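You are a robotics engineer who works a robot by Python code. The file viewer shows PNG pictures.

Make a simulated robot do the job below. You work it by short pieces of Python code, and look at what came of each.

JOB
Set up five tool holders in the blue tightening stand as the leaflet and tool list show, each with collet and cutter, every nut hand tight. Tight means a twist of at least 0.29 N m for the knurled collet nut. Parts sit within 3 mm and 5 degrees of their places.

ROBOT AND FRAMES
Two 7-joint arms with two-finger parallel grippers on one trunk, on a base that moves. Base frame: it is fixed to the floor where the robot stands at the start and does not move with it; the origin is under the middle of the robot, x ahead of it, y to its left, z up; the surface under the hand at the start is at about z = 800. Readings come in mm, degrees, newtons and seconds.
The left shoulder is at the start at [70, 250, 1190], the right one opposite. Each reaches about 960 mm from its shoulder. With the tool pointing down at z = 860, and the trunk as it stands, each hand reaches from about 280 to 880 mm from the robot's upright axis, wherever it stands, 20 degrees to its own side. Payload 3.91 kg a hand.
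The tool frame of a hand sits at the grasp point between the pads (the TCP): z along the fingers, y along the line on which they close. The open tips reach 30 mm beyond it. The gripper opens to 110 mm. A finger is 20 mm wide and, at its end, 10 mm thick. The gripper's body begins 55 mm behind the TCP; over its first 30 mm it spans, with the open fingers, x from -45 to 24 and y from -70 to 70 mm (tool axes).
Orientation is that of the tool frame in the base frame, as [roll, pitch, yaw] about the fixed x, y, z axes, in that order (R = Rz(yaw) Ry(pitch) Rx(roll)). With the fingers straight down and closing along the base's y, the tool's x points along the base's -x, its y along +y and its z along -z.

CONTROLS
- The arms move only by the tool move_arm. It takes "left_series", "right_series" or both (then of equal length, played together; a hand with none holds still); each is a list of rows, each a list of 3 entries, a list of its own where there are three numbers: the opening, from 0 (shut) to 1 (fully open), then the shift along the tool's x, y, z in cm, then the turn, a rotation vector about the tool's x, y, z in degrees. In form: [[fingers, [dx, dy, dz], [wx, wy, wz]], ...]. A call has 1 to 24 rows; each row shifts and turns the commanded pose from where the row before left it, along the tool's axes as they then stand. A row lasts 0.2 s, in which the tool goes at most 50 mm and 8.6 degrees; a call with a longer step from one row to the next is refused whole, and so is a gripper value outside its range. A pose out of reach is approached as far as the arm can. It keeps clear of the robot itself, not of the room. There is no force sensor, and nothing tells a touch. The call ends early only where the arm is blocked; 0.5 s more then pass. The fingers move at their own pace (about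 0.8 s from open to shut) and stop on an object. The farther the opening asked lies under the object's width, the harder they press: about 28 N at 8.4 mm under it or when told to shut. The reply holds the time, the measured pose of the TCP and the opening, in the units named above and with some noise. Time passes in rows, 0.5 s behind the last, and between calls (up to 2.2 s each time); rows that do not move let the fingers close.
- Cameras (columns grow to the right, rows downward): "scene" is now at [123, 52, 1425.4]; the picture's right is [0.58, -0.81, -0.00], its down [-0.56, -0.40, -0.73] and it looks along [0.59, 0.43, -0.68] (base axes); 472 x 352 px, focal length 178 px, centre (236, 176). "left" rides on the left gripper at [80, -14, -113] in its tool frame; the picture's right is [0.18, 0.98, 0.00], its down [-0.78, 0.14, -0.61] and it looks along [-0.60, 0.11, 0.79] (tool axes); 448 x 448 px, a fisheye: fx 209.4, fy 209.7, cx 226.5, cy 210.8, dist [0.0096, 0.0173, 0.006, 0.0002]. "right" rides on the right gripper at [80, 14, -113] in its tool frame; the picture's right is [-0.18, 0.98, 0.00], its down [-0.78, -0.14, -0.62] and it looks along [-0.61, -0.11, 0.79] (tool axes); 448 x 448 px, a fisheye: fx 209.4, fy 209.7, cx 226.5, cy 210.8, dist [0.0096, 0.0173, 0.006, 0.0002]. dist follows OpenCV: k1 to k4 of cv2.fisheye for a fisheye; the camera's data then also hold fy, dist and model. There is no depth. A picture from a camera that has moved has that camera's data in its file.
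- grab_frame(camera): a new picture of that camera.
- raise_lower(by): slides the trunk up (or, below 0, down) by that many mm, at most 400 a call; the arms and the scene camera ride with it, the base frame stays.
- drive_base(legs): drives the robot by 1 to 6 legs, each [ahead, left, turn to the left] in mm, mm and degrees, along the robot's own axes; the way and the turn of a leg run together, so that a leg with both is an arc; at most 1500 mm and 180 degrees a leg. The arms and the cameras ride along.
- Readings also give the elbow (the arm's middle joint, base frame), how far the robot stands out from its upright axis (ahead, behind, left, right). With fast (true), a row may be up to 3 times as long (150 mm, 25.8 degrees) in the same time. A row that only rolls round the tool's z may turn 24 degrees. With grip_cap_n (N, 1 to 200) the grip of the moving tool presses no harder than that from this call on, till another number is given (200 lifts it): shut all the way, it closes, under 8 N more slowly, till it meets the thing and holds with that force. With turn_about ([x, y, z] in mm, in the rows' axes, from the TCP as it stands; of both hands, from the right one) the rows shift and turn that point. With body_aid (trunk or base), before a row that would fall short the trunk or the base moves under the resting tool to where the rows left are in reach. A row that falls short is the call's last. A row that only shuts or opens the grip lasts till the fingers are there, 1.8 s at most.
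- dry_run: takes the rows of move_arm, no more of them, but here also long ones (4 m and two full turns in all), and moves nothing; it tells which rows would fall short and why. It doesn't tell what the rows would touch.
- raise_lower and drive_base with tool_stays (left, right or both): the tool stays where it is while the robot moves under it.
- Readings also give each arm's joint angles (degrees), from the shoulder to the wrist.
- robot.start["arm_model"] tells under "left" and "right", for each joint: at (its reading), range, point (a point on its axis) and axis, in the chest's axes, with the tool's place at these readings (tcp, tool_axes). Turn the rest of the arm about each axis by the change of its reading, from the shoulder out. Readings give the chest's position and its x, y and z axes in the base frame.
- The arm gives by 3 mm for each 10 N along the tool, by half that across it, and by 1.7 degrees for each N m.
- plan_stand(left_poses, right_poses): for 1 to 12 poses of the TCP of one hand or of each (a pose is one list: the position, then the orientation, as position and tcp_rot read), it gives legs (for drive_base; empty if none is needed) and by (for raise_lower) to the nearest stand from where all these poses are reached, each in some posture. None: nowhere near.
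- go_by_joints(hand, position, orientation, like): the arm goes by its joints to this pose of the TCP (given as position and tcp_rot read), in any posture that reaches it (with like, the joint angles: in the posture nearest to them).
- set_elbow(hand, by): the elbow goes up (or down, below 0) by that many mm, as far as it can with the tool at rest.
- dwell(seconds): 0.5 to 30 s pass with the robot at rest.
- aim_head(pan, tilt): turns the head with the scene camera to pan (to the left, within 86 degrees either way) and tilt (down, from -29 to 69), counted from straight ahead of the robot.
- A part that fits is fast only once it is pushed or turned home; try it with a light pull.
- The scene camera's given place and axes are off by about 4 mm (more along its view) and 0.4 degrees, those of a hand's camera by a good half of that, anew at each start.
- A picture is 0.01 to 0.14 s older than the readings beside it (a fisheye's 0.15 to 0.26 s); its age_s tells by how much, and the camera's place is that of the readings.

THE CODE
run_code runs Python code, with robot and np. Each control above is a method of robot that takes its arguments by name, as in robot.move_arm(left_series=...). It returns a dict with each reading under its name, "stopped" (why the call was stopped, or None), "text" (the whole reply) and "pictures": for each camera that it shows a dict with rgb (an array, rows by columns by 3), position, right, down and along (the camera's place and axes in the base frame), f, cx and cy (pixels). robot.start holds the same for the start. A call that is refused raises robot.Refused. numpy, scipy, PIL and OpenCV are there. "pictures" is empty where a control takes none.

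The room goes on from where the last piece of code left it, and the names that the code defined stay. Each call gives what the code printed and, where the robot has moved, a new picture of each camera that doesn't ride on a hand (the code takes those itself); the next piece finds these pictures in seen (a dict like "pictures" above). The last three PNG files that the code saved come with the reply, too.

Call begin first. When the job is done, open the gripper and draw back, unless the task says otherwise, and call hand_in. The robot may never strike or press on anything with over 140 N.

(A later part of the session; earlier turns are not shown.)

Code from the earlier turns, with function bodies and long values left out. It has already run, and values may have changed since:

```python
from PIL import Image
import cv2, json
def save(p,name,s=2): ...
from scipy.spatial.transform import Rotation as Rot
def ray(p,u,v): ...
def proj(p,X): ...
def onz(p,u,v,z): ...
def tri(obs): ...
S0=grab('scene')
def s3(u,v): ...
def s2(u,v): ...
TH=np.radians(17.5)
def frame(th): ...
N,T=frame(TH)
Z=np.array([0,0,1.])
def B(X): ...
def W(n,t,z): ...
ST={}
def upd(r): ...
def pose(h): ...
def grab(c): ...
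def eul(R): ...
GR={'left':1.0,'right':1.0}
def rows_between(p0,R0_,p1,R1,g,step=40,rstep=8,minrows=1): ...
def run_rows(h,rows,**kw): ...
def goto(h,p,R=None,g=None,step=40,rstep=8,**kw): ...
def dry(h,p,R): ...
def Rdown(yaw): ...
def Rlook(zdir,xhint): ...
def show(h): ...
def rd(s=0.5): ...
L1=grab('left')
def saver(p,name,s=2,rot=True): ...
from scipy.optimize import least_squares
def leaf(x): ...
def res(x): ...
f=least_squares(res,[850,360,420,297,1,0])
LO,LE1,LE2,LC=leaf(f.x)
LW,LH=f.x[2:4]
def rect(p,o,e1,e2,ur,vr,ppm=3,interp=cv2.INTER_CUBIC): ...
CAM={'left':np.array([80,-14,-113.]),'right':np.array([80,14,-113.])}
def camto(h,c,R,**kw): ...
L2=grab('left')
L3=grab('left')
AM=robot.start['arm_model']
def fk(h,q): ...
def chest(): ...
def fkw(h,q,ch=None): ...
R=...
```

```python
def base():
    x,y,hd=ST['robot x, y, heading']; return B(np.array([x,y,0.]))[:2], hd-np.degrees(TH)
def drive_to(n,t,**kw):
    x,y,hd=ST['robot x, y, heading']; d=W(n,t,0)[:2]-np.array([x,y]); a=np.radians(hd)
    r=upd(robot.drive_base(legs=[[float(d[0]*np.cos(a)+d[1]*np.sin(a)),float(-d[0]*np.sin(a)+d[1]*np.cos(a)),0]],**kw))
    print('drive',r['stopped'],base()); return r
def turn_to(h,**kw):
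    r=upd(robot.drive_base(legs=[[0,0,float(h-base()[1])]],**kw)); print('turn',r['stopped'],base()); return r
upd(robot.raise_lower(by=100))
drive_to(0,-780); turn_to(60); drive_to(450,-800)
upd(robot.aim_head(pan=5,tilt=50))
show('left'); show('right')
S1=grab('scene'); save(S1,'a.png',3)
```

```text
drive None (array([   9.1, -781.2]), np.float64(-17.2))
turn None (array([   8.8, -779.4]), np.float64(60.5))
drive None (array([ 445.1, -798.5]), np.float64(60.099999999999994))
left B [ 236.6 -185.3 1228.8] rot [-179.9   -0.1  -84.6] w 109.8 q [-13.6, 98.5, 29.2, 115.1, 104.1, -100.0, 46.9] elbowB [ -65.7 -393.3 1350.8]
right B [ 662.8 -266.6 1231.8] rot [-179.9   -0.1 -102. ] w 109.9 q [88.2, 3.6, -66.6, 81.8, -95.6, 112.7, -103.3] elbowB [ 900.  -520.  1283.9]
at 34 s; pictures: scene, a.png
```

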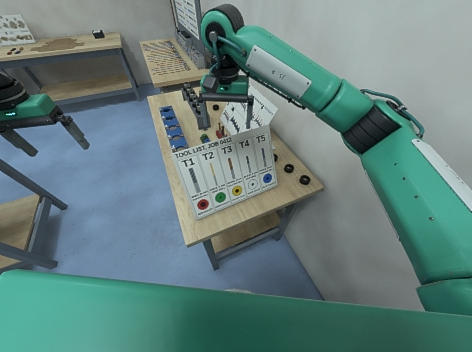

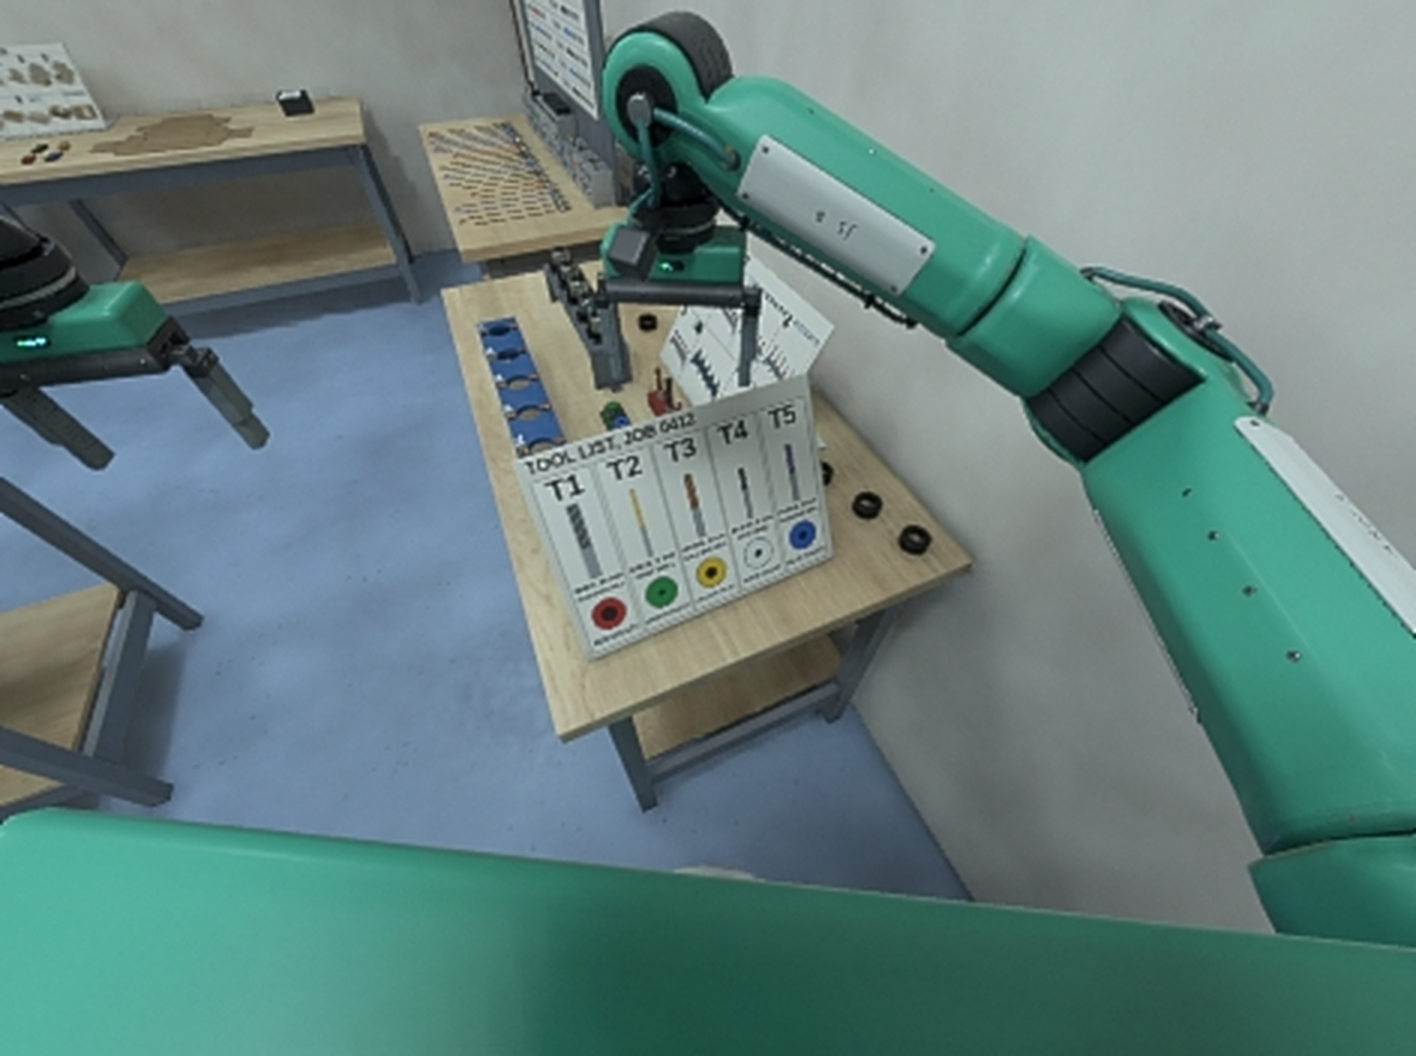

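```python
print('other bench legs',B(onz(S1,*s3(195,622),0)),B(onz(S1,*s3(165,800),0)))
print('corner',B(onz(S1,*s3(563,738),800)),B(onz(S1,*s3(971,565),800)),B(onz(S1,*s3(442,290),800)))
print('card bottom',B(onz(S1,*s3(589,659),803)),B(onz(S1,*s3(833,556),803)))
print('card top',B(onz(S1,*s3(515,458),1063)),B(onz(S1,*s3(806,375),1063)))
for nm,uv in dict(C=(867,505),D=(915,539),E=(820,473),B=(648,322)).items(): print(nm,B(onz(S1,*s3(*uv),812)))
R=Rlook(W(0,0.55,-0.83),-T)
camto('right',W(690,-430,1120),R); show('right'); rd()
R1_=grab('right'); save(R1_,'b.png')
```

```text
other bench legs [-643.1  794.8    0. ] [-636.9  216.    -0. ]
corner [ 426.5 -386.3  800. ] [1111.2 -389.7  800. ] [431.9 952.5 800. ]
card bottom [ 489.4 -293.3  803. ] [ 912.  -281.4  803. ]
card top [ 486.8 -136.6 1063. ] [ 906.6 -133.3 1063. ]
C [1024.5 -215.2  812. ]
D [1052.7 -313.3  812. ]
E [ 991.7 -111.1  812. ]
B [887.2 535.3 812. ]
right B [ 703.8 -301.1 1070.5] rot [179.9  33.6 -72.6] w 109.9 q [78.6, 25.0, -86.7, 113.4, -129.3, 75.3, -118.5] elbowB [1008.6 -619.2 1216.8]
at 37 s; pictures: scene, b.png
```

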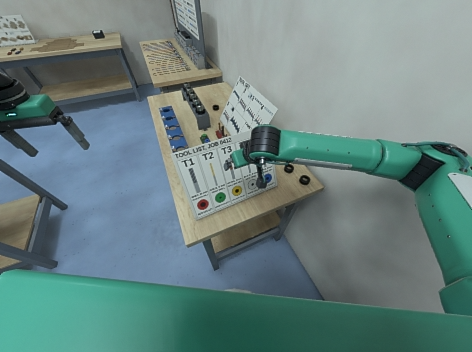

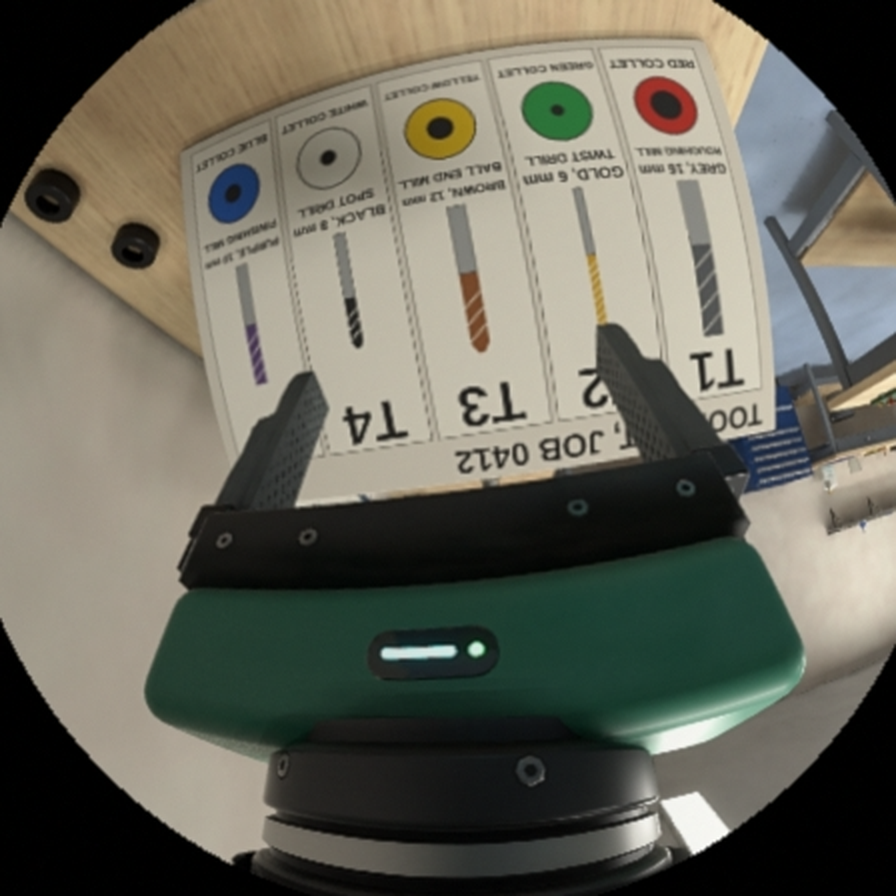

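```python
goto('right',W(720,-320,1180),Rdown(70)); show('right')
drive_to(380,-730)
show('right')
goto('right',W(850,-300,1170),Rdown(45)); show('right')
goto('right',W(950,-280,1130),Rdown(45)); show('right'); rd()
R2=grab('right'); save(R2,'a.png')
```

```text
right B [ 720.6 -320.2 1182.3] rot [-179.8    0.   -92.5] w 109.9 q [90.1, 18.0, -78.0, 96.0, -88.8, 102.0, -111.4] elbowB [ 979.4 -579.3 1296.2]
drive None (array([ 381.5, -736.7]), np.float64(60.3))
right B [ 658.1 -253.2 1181.8] rot [-179.8    0.   -92.4] w 109.9 q [90.1, 18.1, -78.0, 96.1, -88.8, 102.0, -111.4] elbowB [ 915.5 -514.4 1295.7]
right B [ 849.3 -303.1 1170.6] rot [-179.8   -0.2 -117.5] w 109.9 q [90.5, 39.9, -80.8, 97.1, -88.4, 99.6, -107.1] elbowB [1000.2 -637.9 1302.4]
right B [ 949.  -278.3 1130.2] rot [ 179.7    0.2 -117.5] w 109.9 q [87.4, 41.3, -81.9, 83.2, -92.7, 95.6, -122.9] elbowB [1003.8 -647.5 1285.1]
at 44 s; pictures: scene, a.png
```

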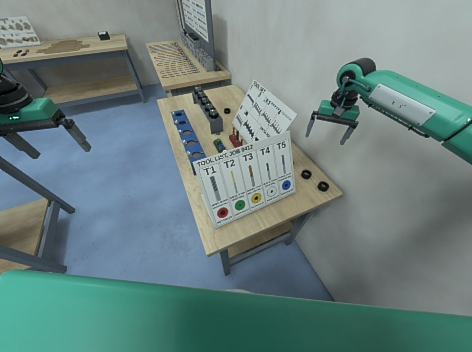

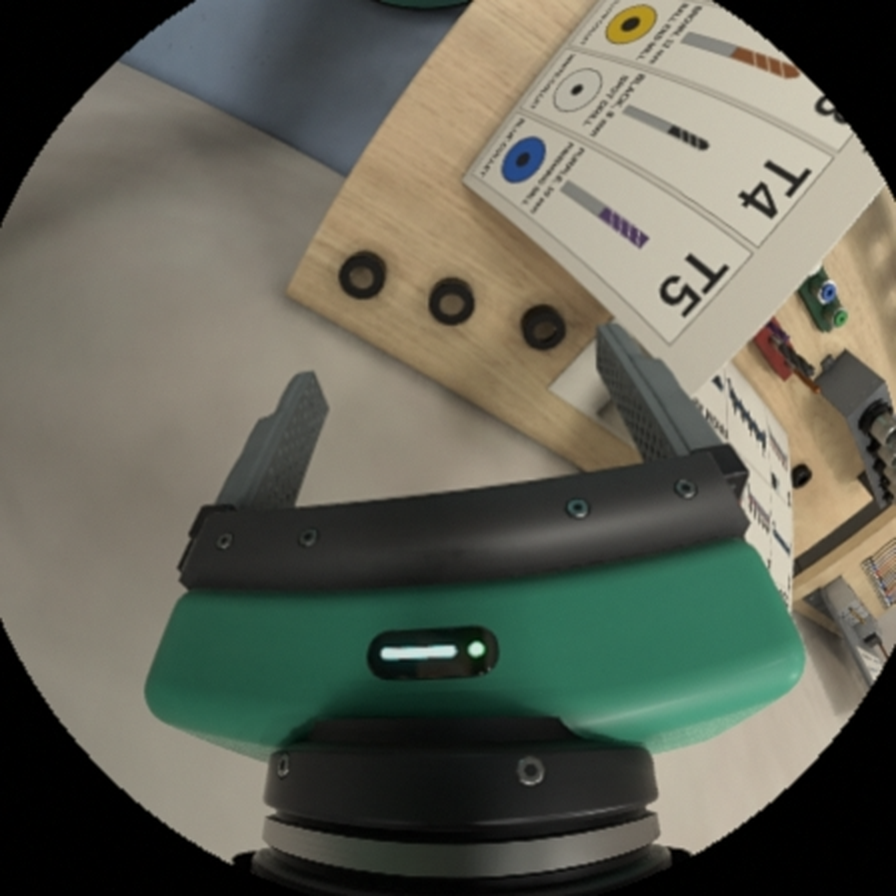

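```python
S2=seen['scene']
for nm,a,b in [('D',(362,275),(323,186)),('C',(451,301),(306,173)),('corner',(287,294),(343,195.5)),('cardBR',(463,181),(295.5,192)),('cardTR',(699,395),(290,130))]:
    X,e=tri([(R2,*s2(*a)),(S2,*b)]); print(nm,B(X),e, B(onz(R2,*s2(*a),812 if nm in 'CD' else 1063 if nm=='cardTR' else 800)))
print('E',B(onz(R2,*s2(543,327),812)))
print('wall',B(onz(R2,*s2(122,64),0)),B(onz(R2,*s2(345,175),0)))
print('leaflet base',B(onz(R2,*s2(548,390),802)),B(onz(R2,*s2(595,343),802)))
print('back edge',B(onz(R2,*s2(580,470),800)))
def top(p,c,half,z,ppm=4):
    # view from above: right = -T, up = +N
    return rect(p,W(c[0],c[1],z),-T,N,(-half[1],half[1]),(-half[0],half[0]),ppm)
Image.fromarray(top(R2,(1000,-220),(150,200),812,3)).save('a.png')
```

```text
D [1040.9 -323.   827. ] [2.3, 2.3] [1048.4 -324.7  812. ]
C [1009.9 -230.3  838.8] [4.1, 4.1] [1020.9 -227.7  812. ]
corner [1125.2 -391.5  786.2] [1.8, 1.8] [1119.4 -390.6  800. ]
cardBR [ 906.  -290.6  812.9] [2.0, 2.0] [ 907.9 -291.3  800. ]
cardTR [ 897.1 -150.3 1079.2] [2.0, 2.0] [ 898.5 -136.2 1063. ]
E [ 985.7 -124.3  812. ]
wall [ 1119.8 -1364.6     0. ] [1120.5 -524.1    0. ]
leaflet base [1051.2  -55.1  802. ] [964.8 -53.  802. ]
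back edge [1130.8   88.9  800. ]
at 44 s; pictures: a.png
```

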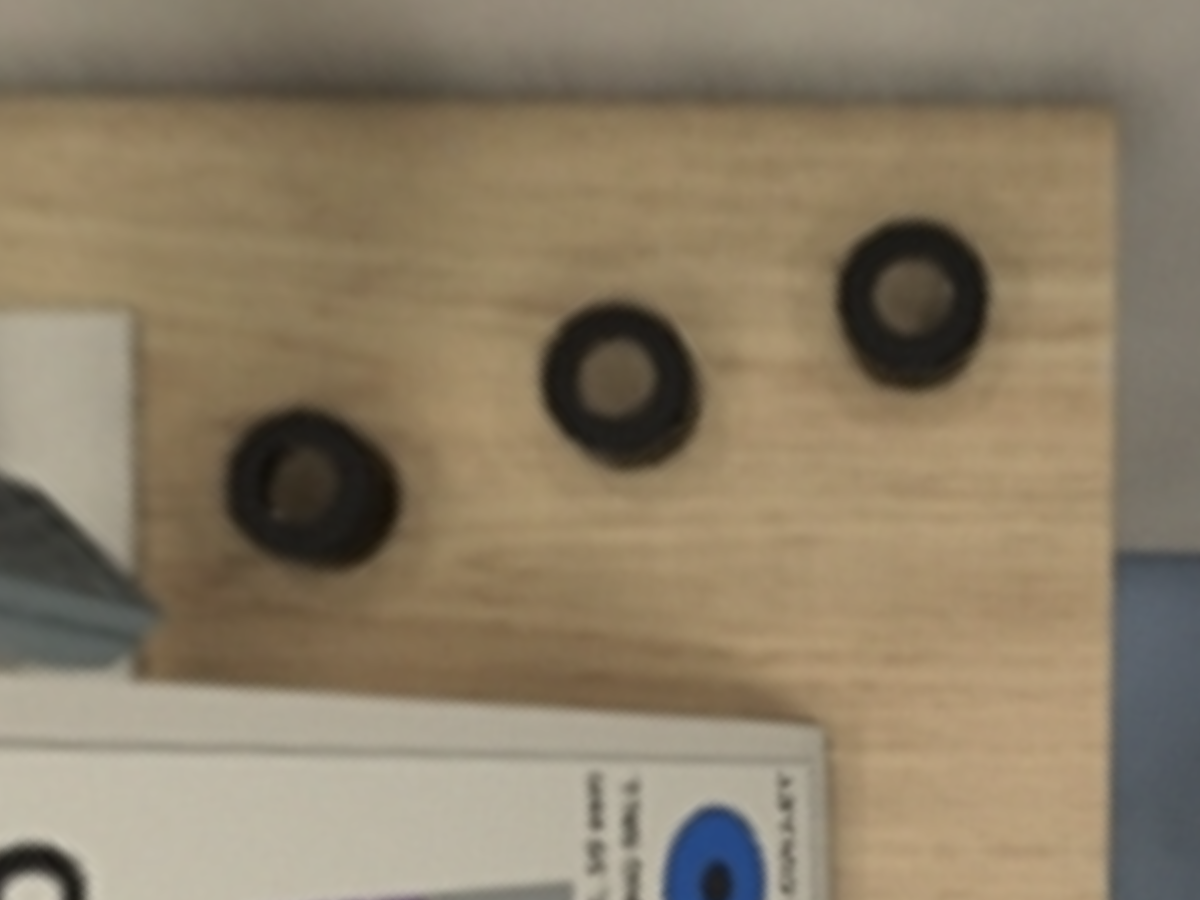

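```python
def snap(h):
    rd(); p=grab(h); p['tcp']=pose(h); p['w']=ST[h+'_grip_width']; return p
goto('right',W(1000,-280,1080),Rdown(70)); show('right')
goto('right',W(1005,-260,960),Rdown(70),step=25); show('right')
A1=snap('right'); save(A1,'a.png')
print(A1['position'],A1['tcp'][0]+A1['tcp'][1]@CAM['right'])
Rt=A1['tcp'][1]
np.set_printoptions(precision=4); print(Rt.T@(A1['position']-A1['tcp'][0]),Rt.T@A1['right'],Rt.T@A1['down'],Rt.T@A1['along']); np.set_printoptions(precision=1)
Image.fromarray(top(A1,(1020,-225),(90,140),822,5)).save('b.png')
```

```text
right B [ 999.2 -279.1 1079.5] rot [179.9  -0.3 -92.7] w 109.9 q [84.0, 42.0, -83.6, 76.0, -94.8, 91.3, -155.6] elbowB [1005.8 -653.4 1267.5]
right B [1006.  -260.3  960.3] rot [-180.     0.   -92.2] w 109.9 q [75.4, 37.2, -86.0, 66.9, -99.0, 80.7, -159.7] elbowB [ 986.7 -630.1 1215. ]
[1021.1  -26.1 1073.7] [1020.6  -24.9 1073.5]
[  81.1778   13.4937 -113.2   ] [-0.1801  0.9836  0.0004] [-0.7739 -0.1415 -0.6173] [-0.6071 -0.1115  0.7868]
at 48 s; pictures: scene, a.png, b.png
```

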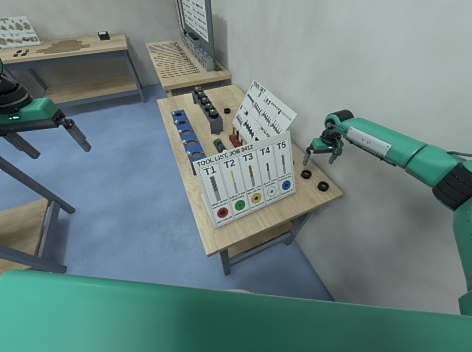

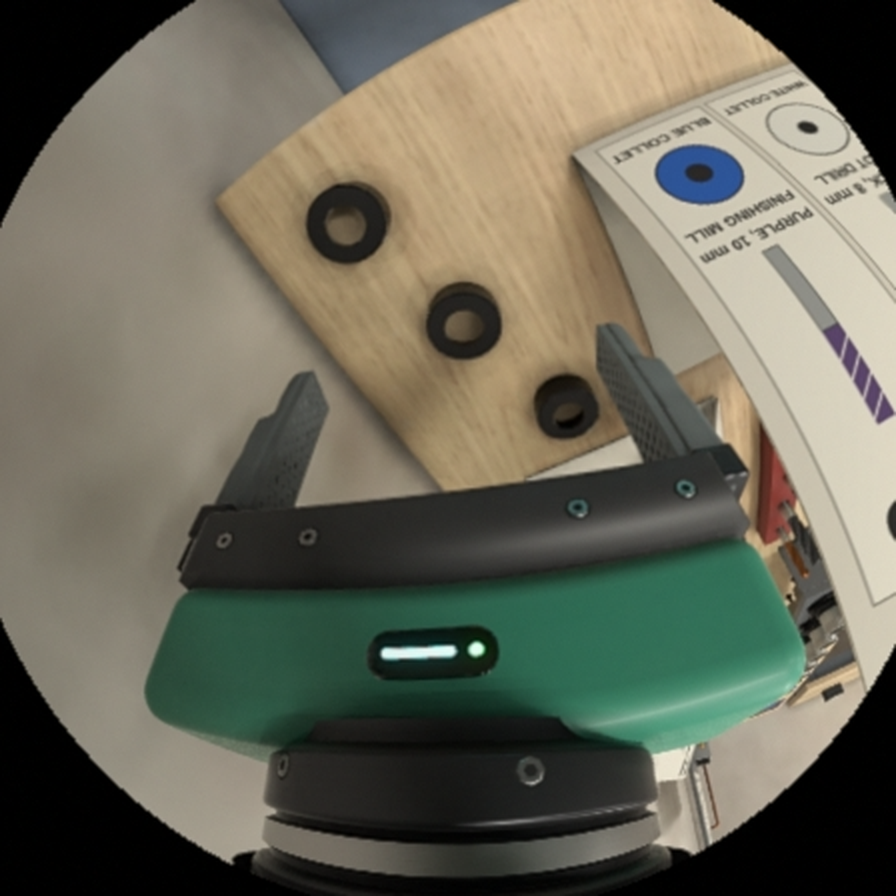

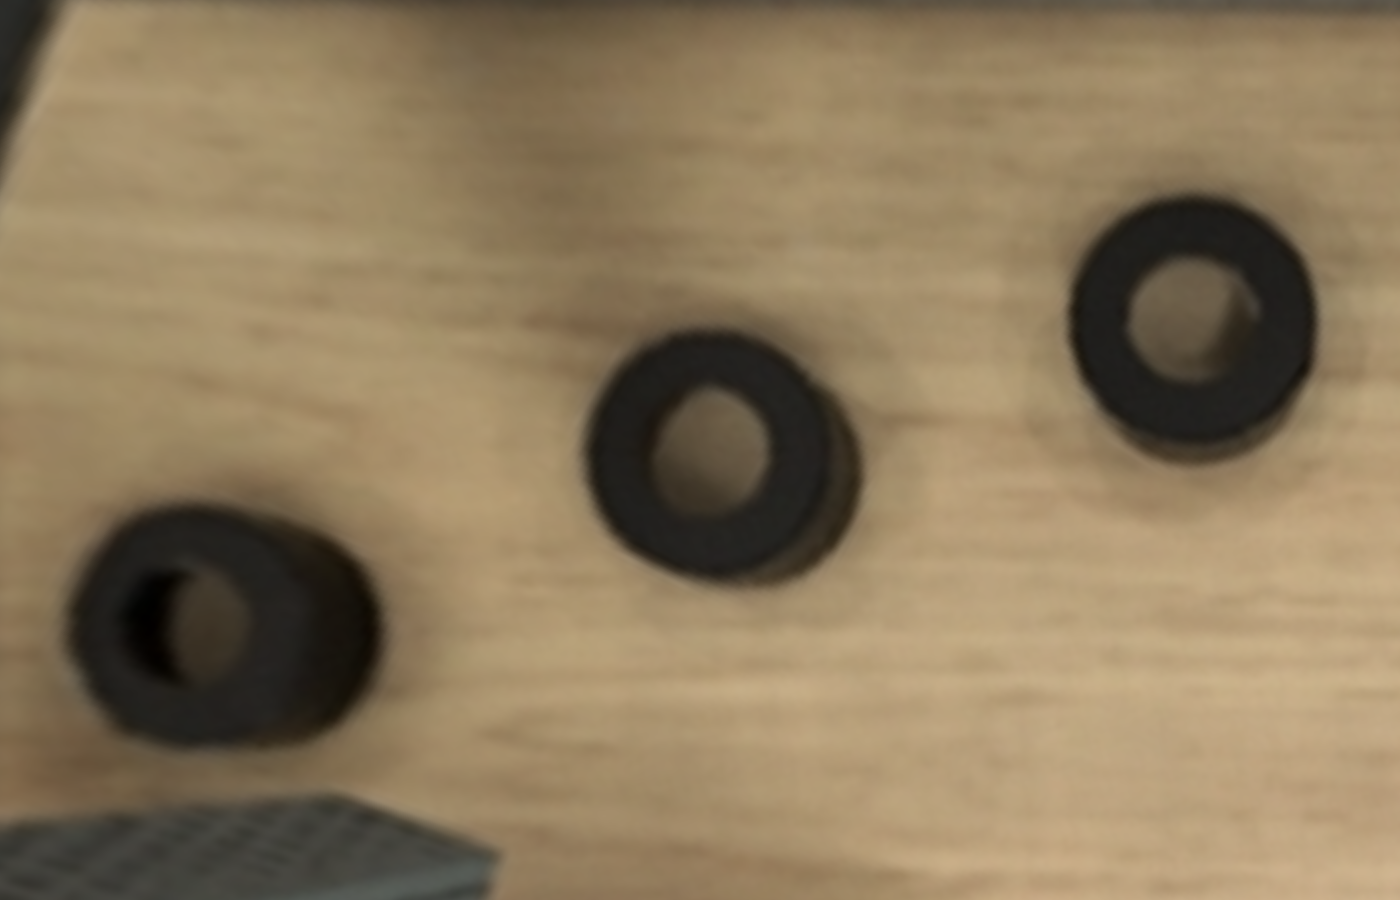

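```python
np.set_printoptions(precision=2)
P=[];Q=[];Cs=[];Al=[]
for i in range(8):
    rd(); P.append(ST['right_position']+ST['right_tcp_rot']); Q.append(ST['right_joint angles'])
    p=grab('right'); Cs.append(p['position']); Al.append(np.r_[p['along'],p['right']])
print(np.array(P)); print(np.array(Q)); print(np.array(Cs)); 
np.set_printoptions(precision=4); print(np.array(Al)); np.set_printoptions(precision=1)
print(robot.grab_frame(camera='right')['text'])
```

```text
[[1037.6   54.4  960.7 -180.     0.   -92.2]
 [1037.7   54.4  960.7 -180.     0.   -92.2]
 [1037.7   54.4  960.6 -180.     0.   -92.2]
 [1037.6   54.4  960.6 -180.     0.   -92.2]
 [1037.6   54.4  960.6 -180.     0.   -92.2]
 [1037.6   54.4  960.6 -180.     0.   -92.2]
 [1037.6   54.4  960.6 -180.     0.   -92.2]
 [1037.6   54.4  960.6 -180.     0.   -92.2]]
[[  75.4   37.2  -86.    66.9  -99.    80.7 -159.7]
 [  75.4   37.2  -86.    66.9  -99.    80.7 -159.7]
 [  75.4   37.2  -86.    66.9  -99.    80.7 -159.7]
 [  75.4   37.2  -86.    66.9  -99.    80.7 -159.7]
 [  75.4   37.2  -86.    66.9  -99.    80.7 -159.7]
 [  75.4   37.2  -86.    66.9  -99.    80.7 -159.7]
 [  75.4   37.2  -86.    66.9  -99.    80.7 -159.7]
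 [  75.4   37.2  -86.    66.9  -99.    80.7 -159.7]]
[[1021.1  -26.1 1073.9]
 [1021.1  -26.1 1073.9]
 [1021.1  -26.2 1073.9]
 [1021.1  -26.2 1073.8]
 [1021.1  -26.1 1073.9]
 [1021.1  -26.2 1073.9]
 [1021.1  -26.1 1073.9]
 [1021.1  -26.2 1073.9]]
[[ 0.1347  0.6024 -0.7867 -0.976   0.2177 -0.0004]
 [ 0.1347  0.6024 -0.7868 -0.976   0.2177 -0.0004]
 [ 0.1347  0.6024 -0.7868 -0.976   0.2177 -0.0004]
 [ 0.1347  0.6024 -0.7868 -0.976   0.2177 -0.0004]
 [ 0.1347  0.6024 -0.7868 -0.976   0.2177 -0.0004]
 [ 0.1347  0.6024 -0.7868 -0.976   0.2177 -0.0004]
 [ 0.1347  0.6024 -0.7868 -0.976   0.2177 -0.0004]
 [ 0.1347  0.6024 -0.7868 -0.976   0.2177 -0.0004]]
taken
at 52 s; pictures: scene
```

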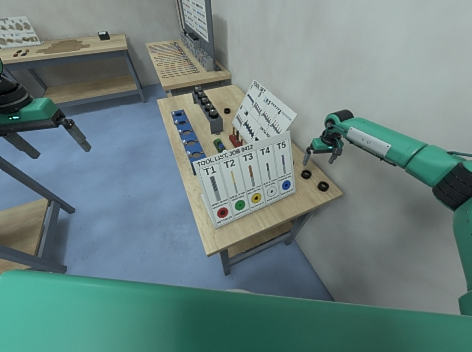

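```python
np.set_printoptions(precision=2)
def rel(p):
    t,Rt=p['tcp']; Rc=np.stack([p['right'],p['down'],p['along']],1)
    return Rt.T@(p['position']-t), Rt.T@Rc
REF=rel(A1)[1]
T0=snap('right'); seq=[T0]
for d in [(0,0,-.3)]*4+[(.5,0,0)]*2+[(-.5,0,0)]*2+[(0,0,.3)]*4:
    upd(robot.move_arm(right_series=[[1,list(d),[0,0,0]]])); p=snap('right'); seq.append(p)
    Rt=T0['tcp'][1]
    print(d,'tcp',Rt.T@(p['tcp'][0]-T0['tcp'][0]),ST['right_tcp_rot'],'cam',Rt.T@(p['position']-T0['position']),'rel',rel(p)[0],np.degrees(Rot.from_matrix(rel(p)[1]@REF.T).as_rotvec()),ST['chest position'])
np.set_printoptions(precision=1)
```

```text
(0, 0, -0.3) tcp [-2.4  -0.01 -2.7 ] [-180.0, 0.0, -92.2] cam [-1.28  0.65 -3.2 ] rel [  82.2    14.05 -113.7 ] [ 0.06  0.   -0.08] [586.0, -581.0, 1295.1]
(0, 0, -0.3) tcp [-0.25 -1.19 -6.3 ] [-180.0, 0.0, -92.2] cam [-0.7  -0.07 -6.7 ] rel [  80.62   14.52 -113.6 ] [0.07 0.05 0.14] [586.0, -581.0, 1295.1]
(0, 0, -0.3) tcp [-0.5  -0.08 -8.  ] [-180.0, 0.0, -92.2] cam [-2.28  0.59 -7.7 ] rel [  79.3    14.07 -112.9 ] [ 0.06 -0.04 -0.06] [586.0, -581.1, 1295.1]
(0, 0, -0.3) tcp [ -0.72  -0.47 -12.4 ] [-180.0, 0.0, -92.2] cam [ -1.3    0.15 -11.  ] rel [  80.5    14.02 -111.8 ] [ 0.01 -0.02 -0.04] [586.0, -581.1, 1295.1]
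(0.5, 0, 0) tcp [  3.9   -0.15 -10.3 ] [-180.0, 0.0, -92.2] cam [  2.26   1.51 -11.7 ] rel [  79.44   15.06 -114.6 ] [ 0.02 -0.   -0.02] [586.0, -581.1, 1295.1]
(0.5, 0, 0) tcp [  8.24   0.78 -11.5 ] [-180.0, 0.0, -92.2] cam [  7.43   0.52 -11.4 ] rel [  80.26   13.13 -113.1 ] [ 0.03  0.05 -0.03] [586.0, -581.1, 1295.1]
(-0.5, 0, 0) tcp [  3.97  -0.75 -11.6 ] [-180.0, 0.0, -92.2] cam [  2.42   0.41 -11.5 ] rel [  79.52   14.56 -113.1 ] [ 0.07 -0.04 -0.06] [586.0, -581.0, 1295.1]
(-0.5, 0, 0) tcp [ -0.9    0.13 -12.1 ] [-180.0, 0.0, -92.2] cam [ -2.16   1.08 -11.9 ] rel [  79.81   14.35 -113.  ] [ 0.04 -0.04  0.02] [586.0, -581.0, 1295.1]
(0, 0, 0.3) tcp [-1.11 -0.36 -8.4 ] [-180.0, 0.0, -92.2] cam [-2.84  1.61 -7.6 ] rel [  79.35   15.37 -112.4 ] [ 0.   -0.07  0.05] [586.0, -581.1, 1295.1]
(0, 0, 0.3) tcp [-1.69  0.37 -6.1 ] [-180.0, 0.0, -92.2] cam [-1.51 -0.34 -5.5 ] rel [  81.25   12.69 -112.6 ] [-0.04 -0.04  0.05] [586.0, -581.1, 1295.1]
(0, 0, 0.3) tcp [-0.84 -0.97 -1.9 ] [-180.0, 0.0, -92.2] cam [-1.21 -0.25 -0.5 ] rel [  80.7    14.11 -111.8 ] [-0.03 -0.02 -0.04] [586.0, -581.1, 1295.1]
(0, 0, 0.3) tcp [ 0.96 -0.94  1.1 ] [-180.0, 0.0, -92.2] cam [-0.26  1.01  1.1 ] rel [  79.85   15.35 -113.2 ] [ 0.06 -0.07 -0.11] [586.0, -581.1, 1295.1]
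at 65 s; pictures: scene
```

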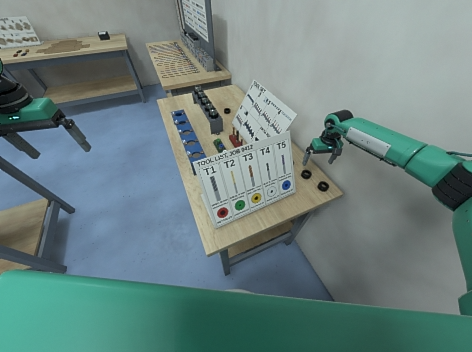

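```python
np.set_printoptions(precision=2)
from scipy.ndimage import map_coordinates, gaussian_filter
def gray(p,s=0.8): return gaussian_filter(p['rgb'].astype(float).mean(2),s)
def withpose(p,pos,Rc):
    q=dict(p); q['position']=np.array(pos); q['right'],q['down'],q['along']=Rc.T; return q
def camR(p): return np.stack([p['right'],p['down'],p['along']],1)
# points on nut tops (z 822) and card corner
g=np.array([W(1020+a,-225+b,822) for a in np.arange(-70,70,1.5) for b in np.arange(-140,140,1.5)])
cs=[W(1018.5,-226.5,822),W(1046,-323.5,822),W(985,-124,822)]
m=np.zeros(len(g),bool)
for c in cs: m|=np.linalg.norm(g-c,axis=1)<32
g=g[m]
G0=gray(T0); uv=proj(T0,g); I0=map_coordinates(G0,[uv[:,1],uv[:,0]],order=1)
Rt=T0['tcp'][1]
for p in seq[1:]:
    G=gray(p)
    def f(x):
        q=withpose(p,T0['position']+Rt@x[:3],camR(T0)); uv=proj(q,g)
        return map_coordinates(G,[uv[:,1],uv[:,0]],order=1)*x[3]+x[4]-I0
    x0=np.r_[Rt.T@(p['position']-T0['position']),1,0]
    s=least_squares(f,x0,diff_step=None,x_scale=[1,1,1,.01,1])
    print('visual',s.x[:3],'tcp',Rt.T@(p['tcp'][0]-T0['tcp'][0]),'cam',x0[:3],np.std(s.fun).round(1))
np.set_printoptions(precision=1)
```

```text
visual [-0.99  0.4  -3.06] tcp [-2.4  -0.01 -2.7 ] cam [-1.28  0.65 -3.2 ] 1.8
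visual [-0.4   0.29 -5.8 ] tcp [-0.25 -1.19 -6.3 ] cam [-0.7  -0.07 -6.7 ] 2.0
visual [-0.69  1.08 -7.85] tcp [-0.5  -0.08 -8.  ] cam [-2.28  0.59 -7.7 ] 2.4
visual [ -0.84   0.5  -11.04] tcp [ -0.72  -0.47 -12.4 ] cam [ -1.3    0.15 -11.  ] 2.1
visual [  3.3    1.06 -11.35] tcp [  3.9   -0.15 -10.3 ] cam [  2.26   1.51 -11.7 ] 2.1
visual [  8.01   1.23 -11.64] tcp [  8.24   0.78 -11.5 ] cam [  7.43   0.52 -11.4 ] 2.9
visual [  3.7    0.83 -11.72] tcp [  3.97  -0.75 -11.6 ] cam [  2.42   0.41 -11.5 ] 2.1
visual [ -1.5    0.75 -11.87] tcp [ -0.9    0.13 -12.1 ] cam [ -2.16   1.08 -11.9 ] 2.3
visual [-1.09  0.78 -7.91] tcp [-1.11 -0.36 -8.4 ] cam [-2.84  1.61 -7.6 ] 2.3
visual [-1.33  0.38 -5.21] tcp [-1.69  0.37 -6.1 ] cam [-1.51 -0.34 -5.5 ] 1.9
visual [-0.68  0.53 -1.72] tcp [-0.84 -0.97 -1.9 ] cam [-1.21 -0.25 -0.5 ] 1.7
visual [-0.04  0.92  0.59] tcp [ 0.96 -0.94  1.1 ] cam [-0.26  1.01  1.1 ] 1.7
at 65 s; pictures: none, as the robot has not moved
```

```python
def circ(c,r,n=72,ax=None,a0=0,a1=360):
    a=np.radians(np.linspace(a0,a1,n,endpoint=False))
    if ax is None: e1,e2=N,T
    else:
        ax=np.asarray(ax)/np.linalg.norm(ax); e1=N-ax*(N@ax); e1/=np.linalg.norm(e1); e2=np.cross(ax,e1)
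    o=np.cos(a)[:,None]*e1+np.sin(a)[:,None]*e2
    return np.asarray(c)+r*o,o
def chan(p,mode):
    key='_'+mode
    if key not in p:
        a=p['rgb'].astype(float)
        if mode=='gray': g=a.mean(2)
        elif mode=='rb': g=a[...,0]-a[...,2]
        elif mode=='r': g=a[...,0]
        elif mode=='g': g=a[...,1]
        elif mode=='b': g=a[...,2]
        elif mode=='rg': g=a[...,0]-a[...,1]
        p[key]=gaussian_filter(g,0.5)
    return p[key]
def edges(p,X,O,pol,k=3,mode='gray',thr=4):
    # X points, O outward 3D dirs; pol +1: brighter outside, -1 darker outside, 0 either
    uv=proj(p,X); 
    tg=np.gradient(uv,axis=0) if O is None else None
    nn=proj(p,X+0.2*O)-uv
    return uv,nn
def find_edges(p,uv,nn,pol,k=3,mode='gray',thr=4):
    G=chan(p,mode); s=np.arange(-k-0.5,k+0.51,0.1)
    P=uv[:,None,:]+s[None,:,None]*nn[:,None,:]
    I=map_coordinates(G,[P[...,1],P[...,0]],order=3 if False else 1)
    I=gaussian_filter(I,(0,3),mode='nearest')
    D=(I[:,10:]-I[:,:-10]); ss=s[5:-5]
    D=np.abs(D) if pol==0 else D*pol
    j=D.argmax(1); ok=(D.max(1)>thr)&(j>0)&(j<len(ss)-1)
    return uv+ss[j][:,None]*nn,ok,D.max(1)
def normals(p,X,Tn,O):
    uv=proj(p,X); t=proj(p,X+0.1*Tn)-uv; t/=np.linalg.norm(t,axis=1,keepdims=True)
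    nn=np.stack([t[:,1],-t[:,0]],1); o=proj(p,X+0.1*O)-uv
    nn*=np.sign((nn*o).sum(1))[:,None]; return uv,nn
def fit(model,x0,ks=(4,2.5,1.5),prior=None,verbose=False,thr=4):
    # model(x) -> list of (pic,X,Tn,O,sel,pol,mode)
    x=np.array(x0,float)
    for k in ks:
        E=[]
        for (p,X,Tn,O,sel,pol,mode) in model(x):
            uv,nn=normals(p,X,Tn,O); e,ok,st=find_edges(p,uv,nn,pol,k,mode,thr)
            ok&=sel&(np.hypot(uv[:,0]-224,uv[:,1]-224)<246)&(uv.min(1)>4)&(uv.max(1)<443); E.append((e,nn,ok))
        def r(x):
            out=[((proj(m[0],m[1])-e)*nn).sum(1)[ok] for m,(e,nn,ok) in zip(model(x),E)]
            if prior is not None: out.append(prior(x))
            return np.concatenate(out)
        s=least_squares(r,x,loss='soft_l1',f_scale=0.3); x=s.x
    info=dict(rms=float(np.sqrt(np.median(s.fun**2))*1.48),n=[int(o[2].sum()) for o in E],E=E,M=model(x))
    try: info['sd']=np.sqrt(np.diag(np.linalg.inv(s.jac.T@s.jac)))*info['rms']
    except Exception: pass
    return x,info
def cterm(p,c,r,pol,side=None,mode='gray',ax=None,n=72,lim=0.15,sel=None):
    X,O=circ(c,r,n,ax); Tn=np.cross(Z if ax is None else ax,O)
    v=p['position']-X; v/=np.linalg.norm(v,axis=1,keepdims=True); f=(v*O).sum(1)
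    s=np.ones(n,bool)
    if side=='far': s=f<-0.0
    if side=='near': s=f>0.0
    if sel is not None: s&=sel(X,O)
    return (p,X,Tn,O,s,pol,mode)
def overlay(p,info=None,pts=None,box=None,s=6,name=None):
    if box is None:
        uv=np.concatenate([proj(m[0],m[1]) for m in info['M'] if m[0]['rgb'] is p['rgb']]) if info else proj(p,pts)
        box=[int(uv[:,0].min()-15),int(uv[:,1].min()-15),int(uv[:,0].max()+15),int(uv[:,1].max()+15)]
    im=Image.fromarray(p['rgb']).crop(box); im=np.array(im.resize((im.width*s,im.height*s),Image.BICUBIC))
    def dot(q,col):
        cv2.circle(im,(int(round((q[0]-box[0]+.5)*s-.5)),int(round((q[1]-box[1]+.5)*s-.5))),1,col,-1)
    if info:
        for m,(e,nn,ok) in zip(info['M'],info['E']):
            if m[0]['rgb'] is p['rgb']:
                for q in e[ok]: dot(q,(255,0,0))
                for q in proj(m[0],m[1])[m[4]]: dot(q,(0,255,0))
    if pts is not None:
        for q in proj(p,pts): dot(q,(0,255,255))
    if name: Image.fromarray(im).save(name)
    return im
def tile(ims,name,cols=None):
    cols=cols or len(ims); h=max(i.shape[0] for i in ims); w=max(i.shape[1] for i in ims); rws=-(-len(ims)//cols)
    o=np.zeros((h*rws,w*cols,3),np.uint8)
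    for k,i in enumerate(ims): o[k//cols*h:k//cols*h+i.shape[0],k%cols*w:k%cols*w+i.shape[1]]=i
    Image.fromarray(o).save(name)
goto('right',W(1010,-225,900),Rdown(70),step=20); show('right')
A2=snap('right'); save(A2,'a.png')
def nutmodel(pics,cs):
    def m(x):
        out=[]
        for p in pics:
            for i in range(cs):
                n,t=x[3+2*i:5+2*i]
                out.append(cterm(p,W(n,t,x[1]),x[0],1,'far')); out.append(cterm(p,W(n,t,x[2]),x[0],1,'near'))
        return out
    return m
x,info=fit(nutmodel([R2,R1_,A1,A2],2),[25,822,800,1018.5,-226.5,1046,-323.5]); print(x,info['rms'],info['n'],info['sd'])
tile([overlay(p,info,s=5) for p in [A1,A2]],'b.png')
```

```text
right B [1011.1 -224.3  901.6] rot [-179.9    0.3  -92.8] w 109.9 q [71.9, 28.4, -86.4, 51.6, -99.6, 75.6, -165.4] elbowB [ 955.2 -582.8 1184.2]
[  24.5  825.5  805.1 1019.  -227.5 1045.4 -323.2] 0.4516629446248169 [39, 33, 39, 33, 38, 34, 33, 29, 41, 31, 43, 29, 43, 29, 43, 29] [0.1 0.3 0.3 0.1 0.2 0.1 0.1]
at 67 s; pictures: scene, a.png, b.png
```

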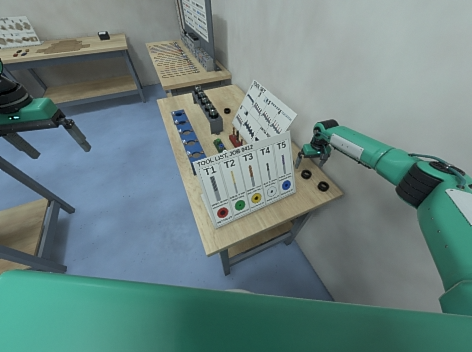

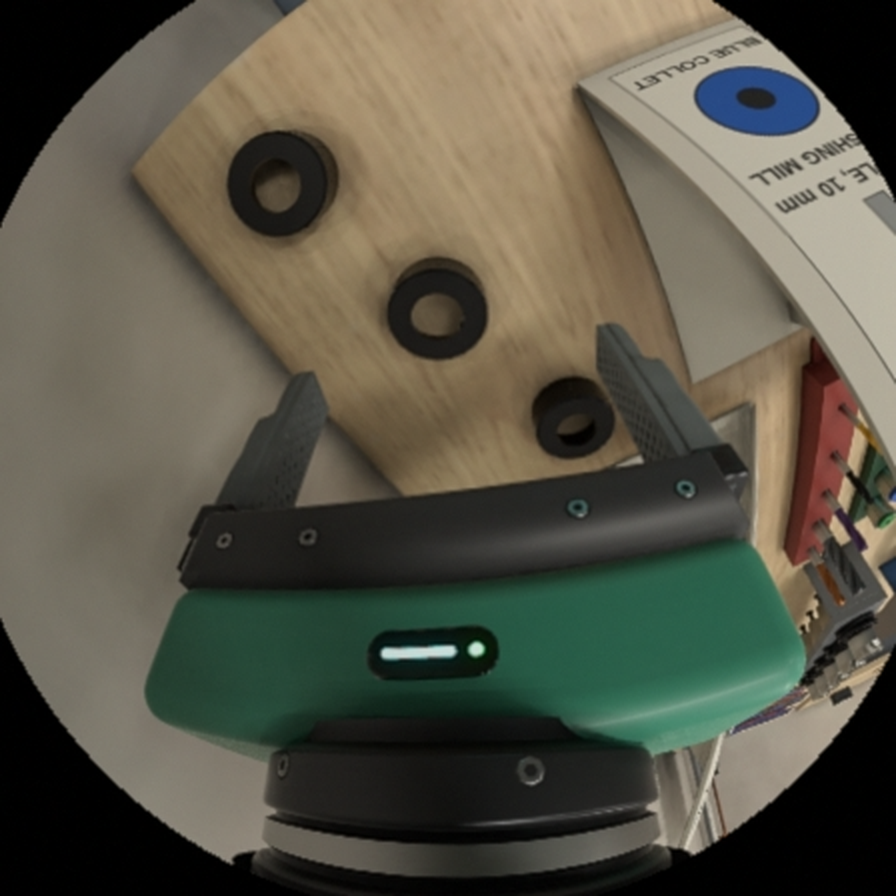

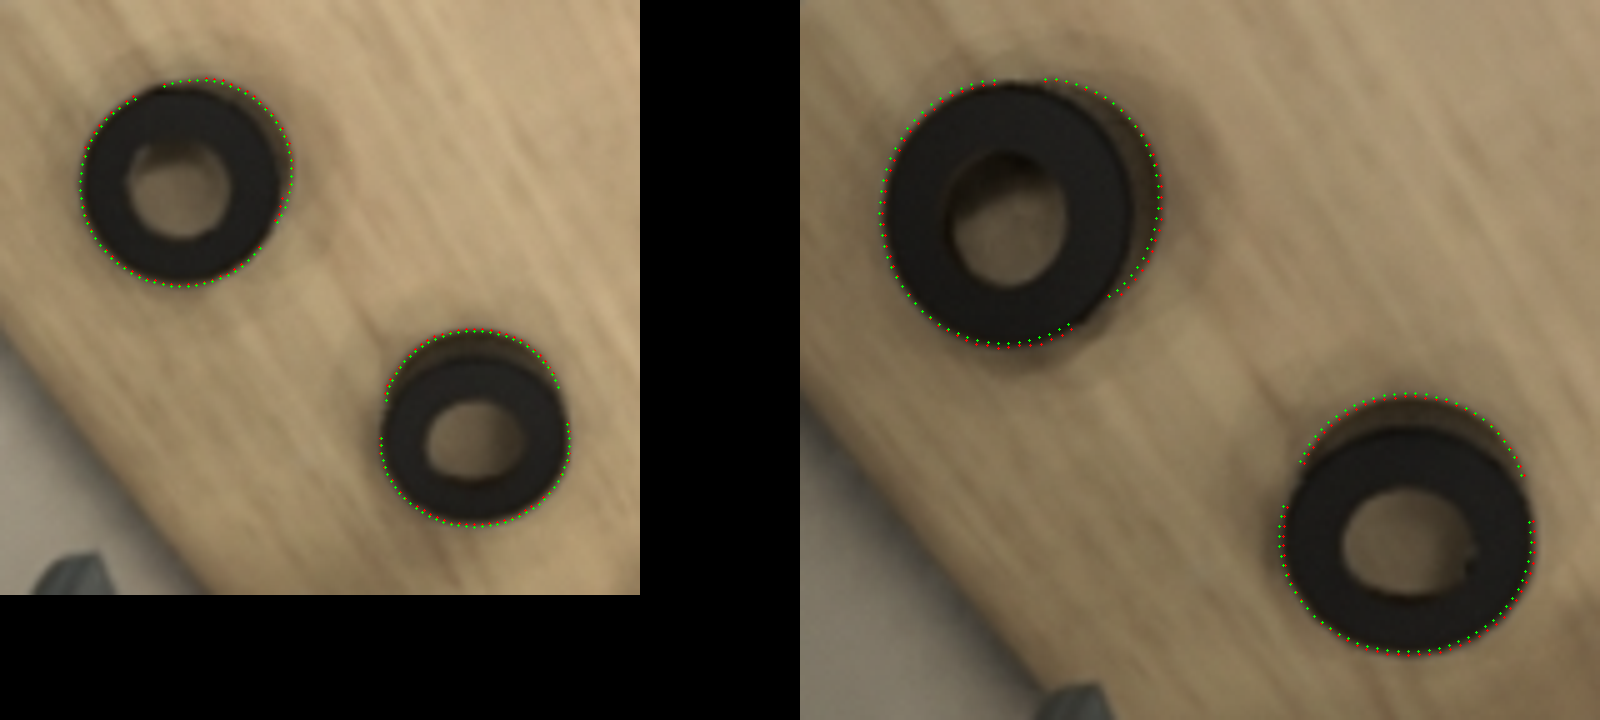

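```python
def grip(h,w,**kw):
    GR[h]=float(np.clip(w/110,0,1)); r=upd(robot.move_arm(**{h+'_series':[[GR[h],[0,0,0],[0,0,0]]]},**kw)); return ST[h+'_grip_width']
grip('right',80)
goto('right',W(1019,-227.5,870),Rdown(70),step=15)
goto('right',W(1019,-227.5,837),Rdown(70),step=10); show('right')
A3=snap('right'); 
print(grip('right',0)); A4=snap('right'); show('right')
tile([overlay(p,box=[100,100,350,280],s=3) for p in [A3,A4]],'a.png')
```

```text
right B [1018.6 -226.6  836.8] rot [-179.9    0.   -92.2] w 79.8 q [67.6, 24.1, -86.7, 41.3, -99.4, 70.7, -171.5] elbowB [ 930.9 -568.1 1154.6]
49.0
right B [1019.1 -226.3  837.3] rot [-179.8   -0.2  -92.3] w 49.0 q [67.7, 23.9, -86.7, 40.9, -99.4, 70.9, -171.7] elbowB [ 930.  -564.2 1156.8]
at 72 s; pictures: scene, a.png
```

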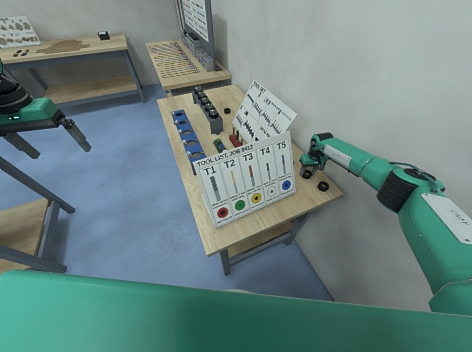

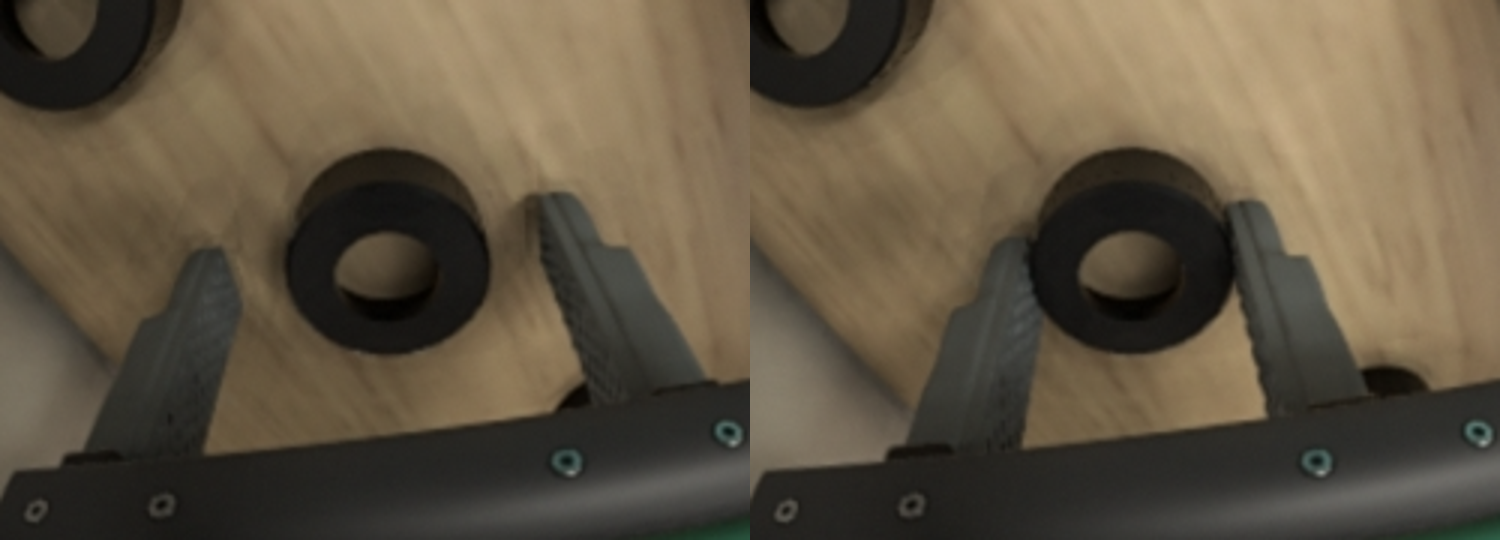

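```python
goto('right',W(1017,-230,900),Rdown(68),step=20)
goto('right',W(990,-345,950),Rdown(65),step=30); show('right')
goto('right',W(800,-350,950),Rdown(75)); show('right')
goto('right',W(540,-343,930),Rdown(80)); show('right')
A5=snap('right'); save(A5,'a.png')
Image.fromarray(top(A5,(600,-340),(200,120),801,2)).save('b.png')
```

```text
right B [ 989.  -344.8  947.8] rot [-179.8    0.3  -97.5] w 49.0 q [72.2, 49.3, -86.5, 85.7, -101.2, 78.8, -147.3] elbowB [1016.3 -709.3 1211. ]
right B [ 801.6 -350.9  951.4] rot [179.8  -0.1 -87.9] w 49.0 q [72.0, 41.7, -89.8, 105.7, -106.2, 82.1, -129.0] elbowB [ 998.  -663.9 1199. ]
right B [ 539.  -339.8  929.8] rot [180.   -0.3 -82.2] w 49.0 q [68.9, 11.9, -95.0, 106.4, -112.5, 87.1, -103.6] elbowB [ 868.1 -508.9 1147.4]
at 78 s; pictures: scene, a.png, b.png
```

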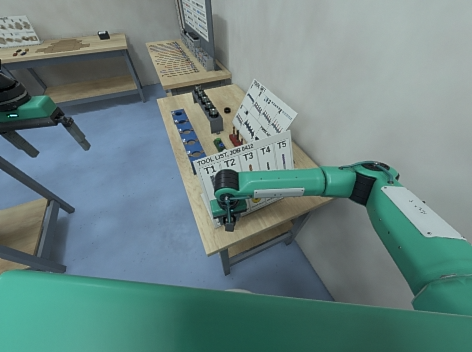

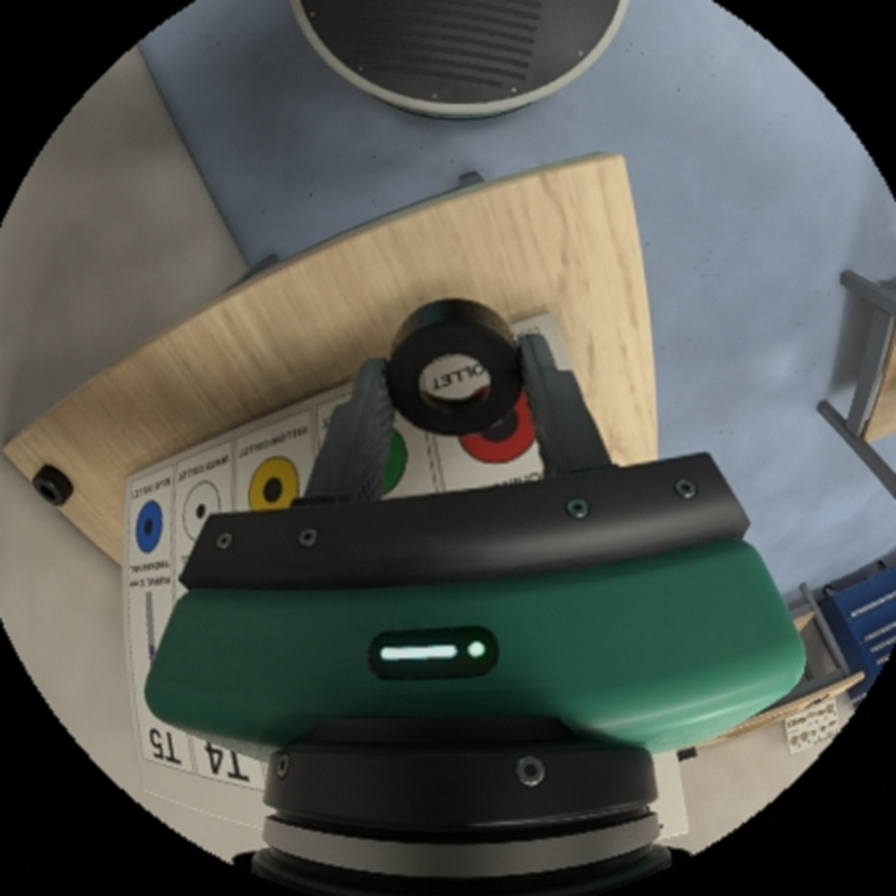

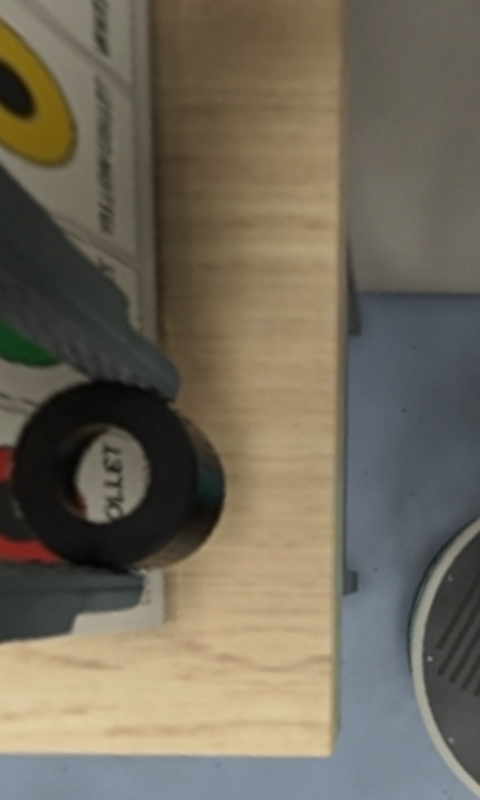

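```python
goto('right',W(500,-342,860),Rdown(80),step=25)
goto('right',W(500,-342,836.5),Rdown(80),step=8); show('right')
grip('right',75)
goto('right',W(500,-345,950),Rdown(80),step=30)
A6=snap('right')
goto('right',W(800,-350,960),Rdown(50)); show('right')
goto('right',W(1020,-325,930),Rdown(15)); show('right')
A7=snap('right')
tile([overlay(p,box=[0,0,448,300],s=2) for p in [A6,A7]],'a.png')
x,info=fit(nutmodel([A7],1),[25,825,803,1045.4,-323.2],prior=lambda x:(x[:3]-[24.6,825.5,805])*3); print(x,info['rms'],info['n'])
```

```text
right B [ 498.9 -341.3  837.7] rot [-180.    -0.1  -82.4] w 49.0 q [61.2, 6.3, -100.7, 97.2, -120.8, 81.2, -103.6] elbowB [ 829.8 -507.1 1095.3]
right B [ 800.  -353.4  962. ] rot [ 179.7    0.4 -112.3] w 74.8 q [70.9, 42.2, -86.8, 107.1, -106.7, 84.4, -104.4] elbowB [1002.4 -668.  1191.6]
right B [1023.5 -324.2  930.2] rot [-179.8   -0.2 -147.6] w 74.8 q [69.4, 45.7, -82.1, 75.6, -102.0, 79.9, -104.3] elbowB [1006.  -689.4 1191. ]
[  24.5  825.5  805.  1045.8 -323.3] 0.1422686362763593 [41, 31]
at 87 s; pictures: scene, a.png
```

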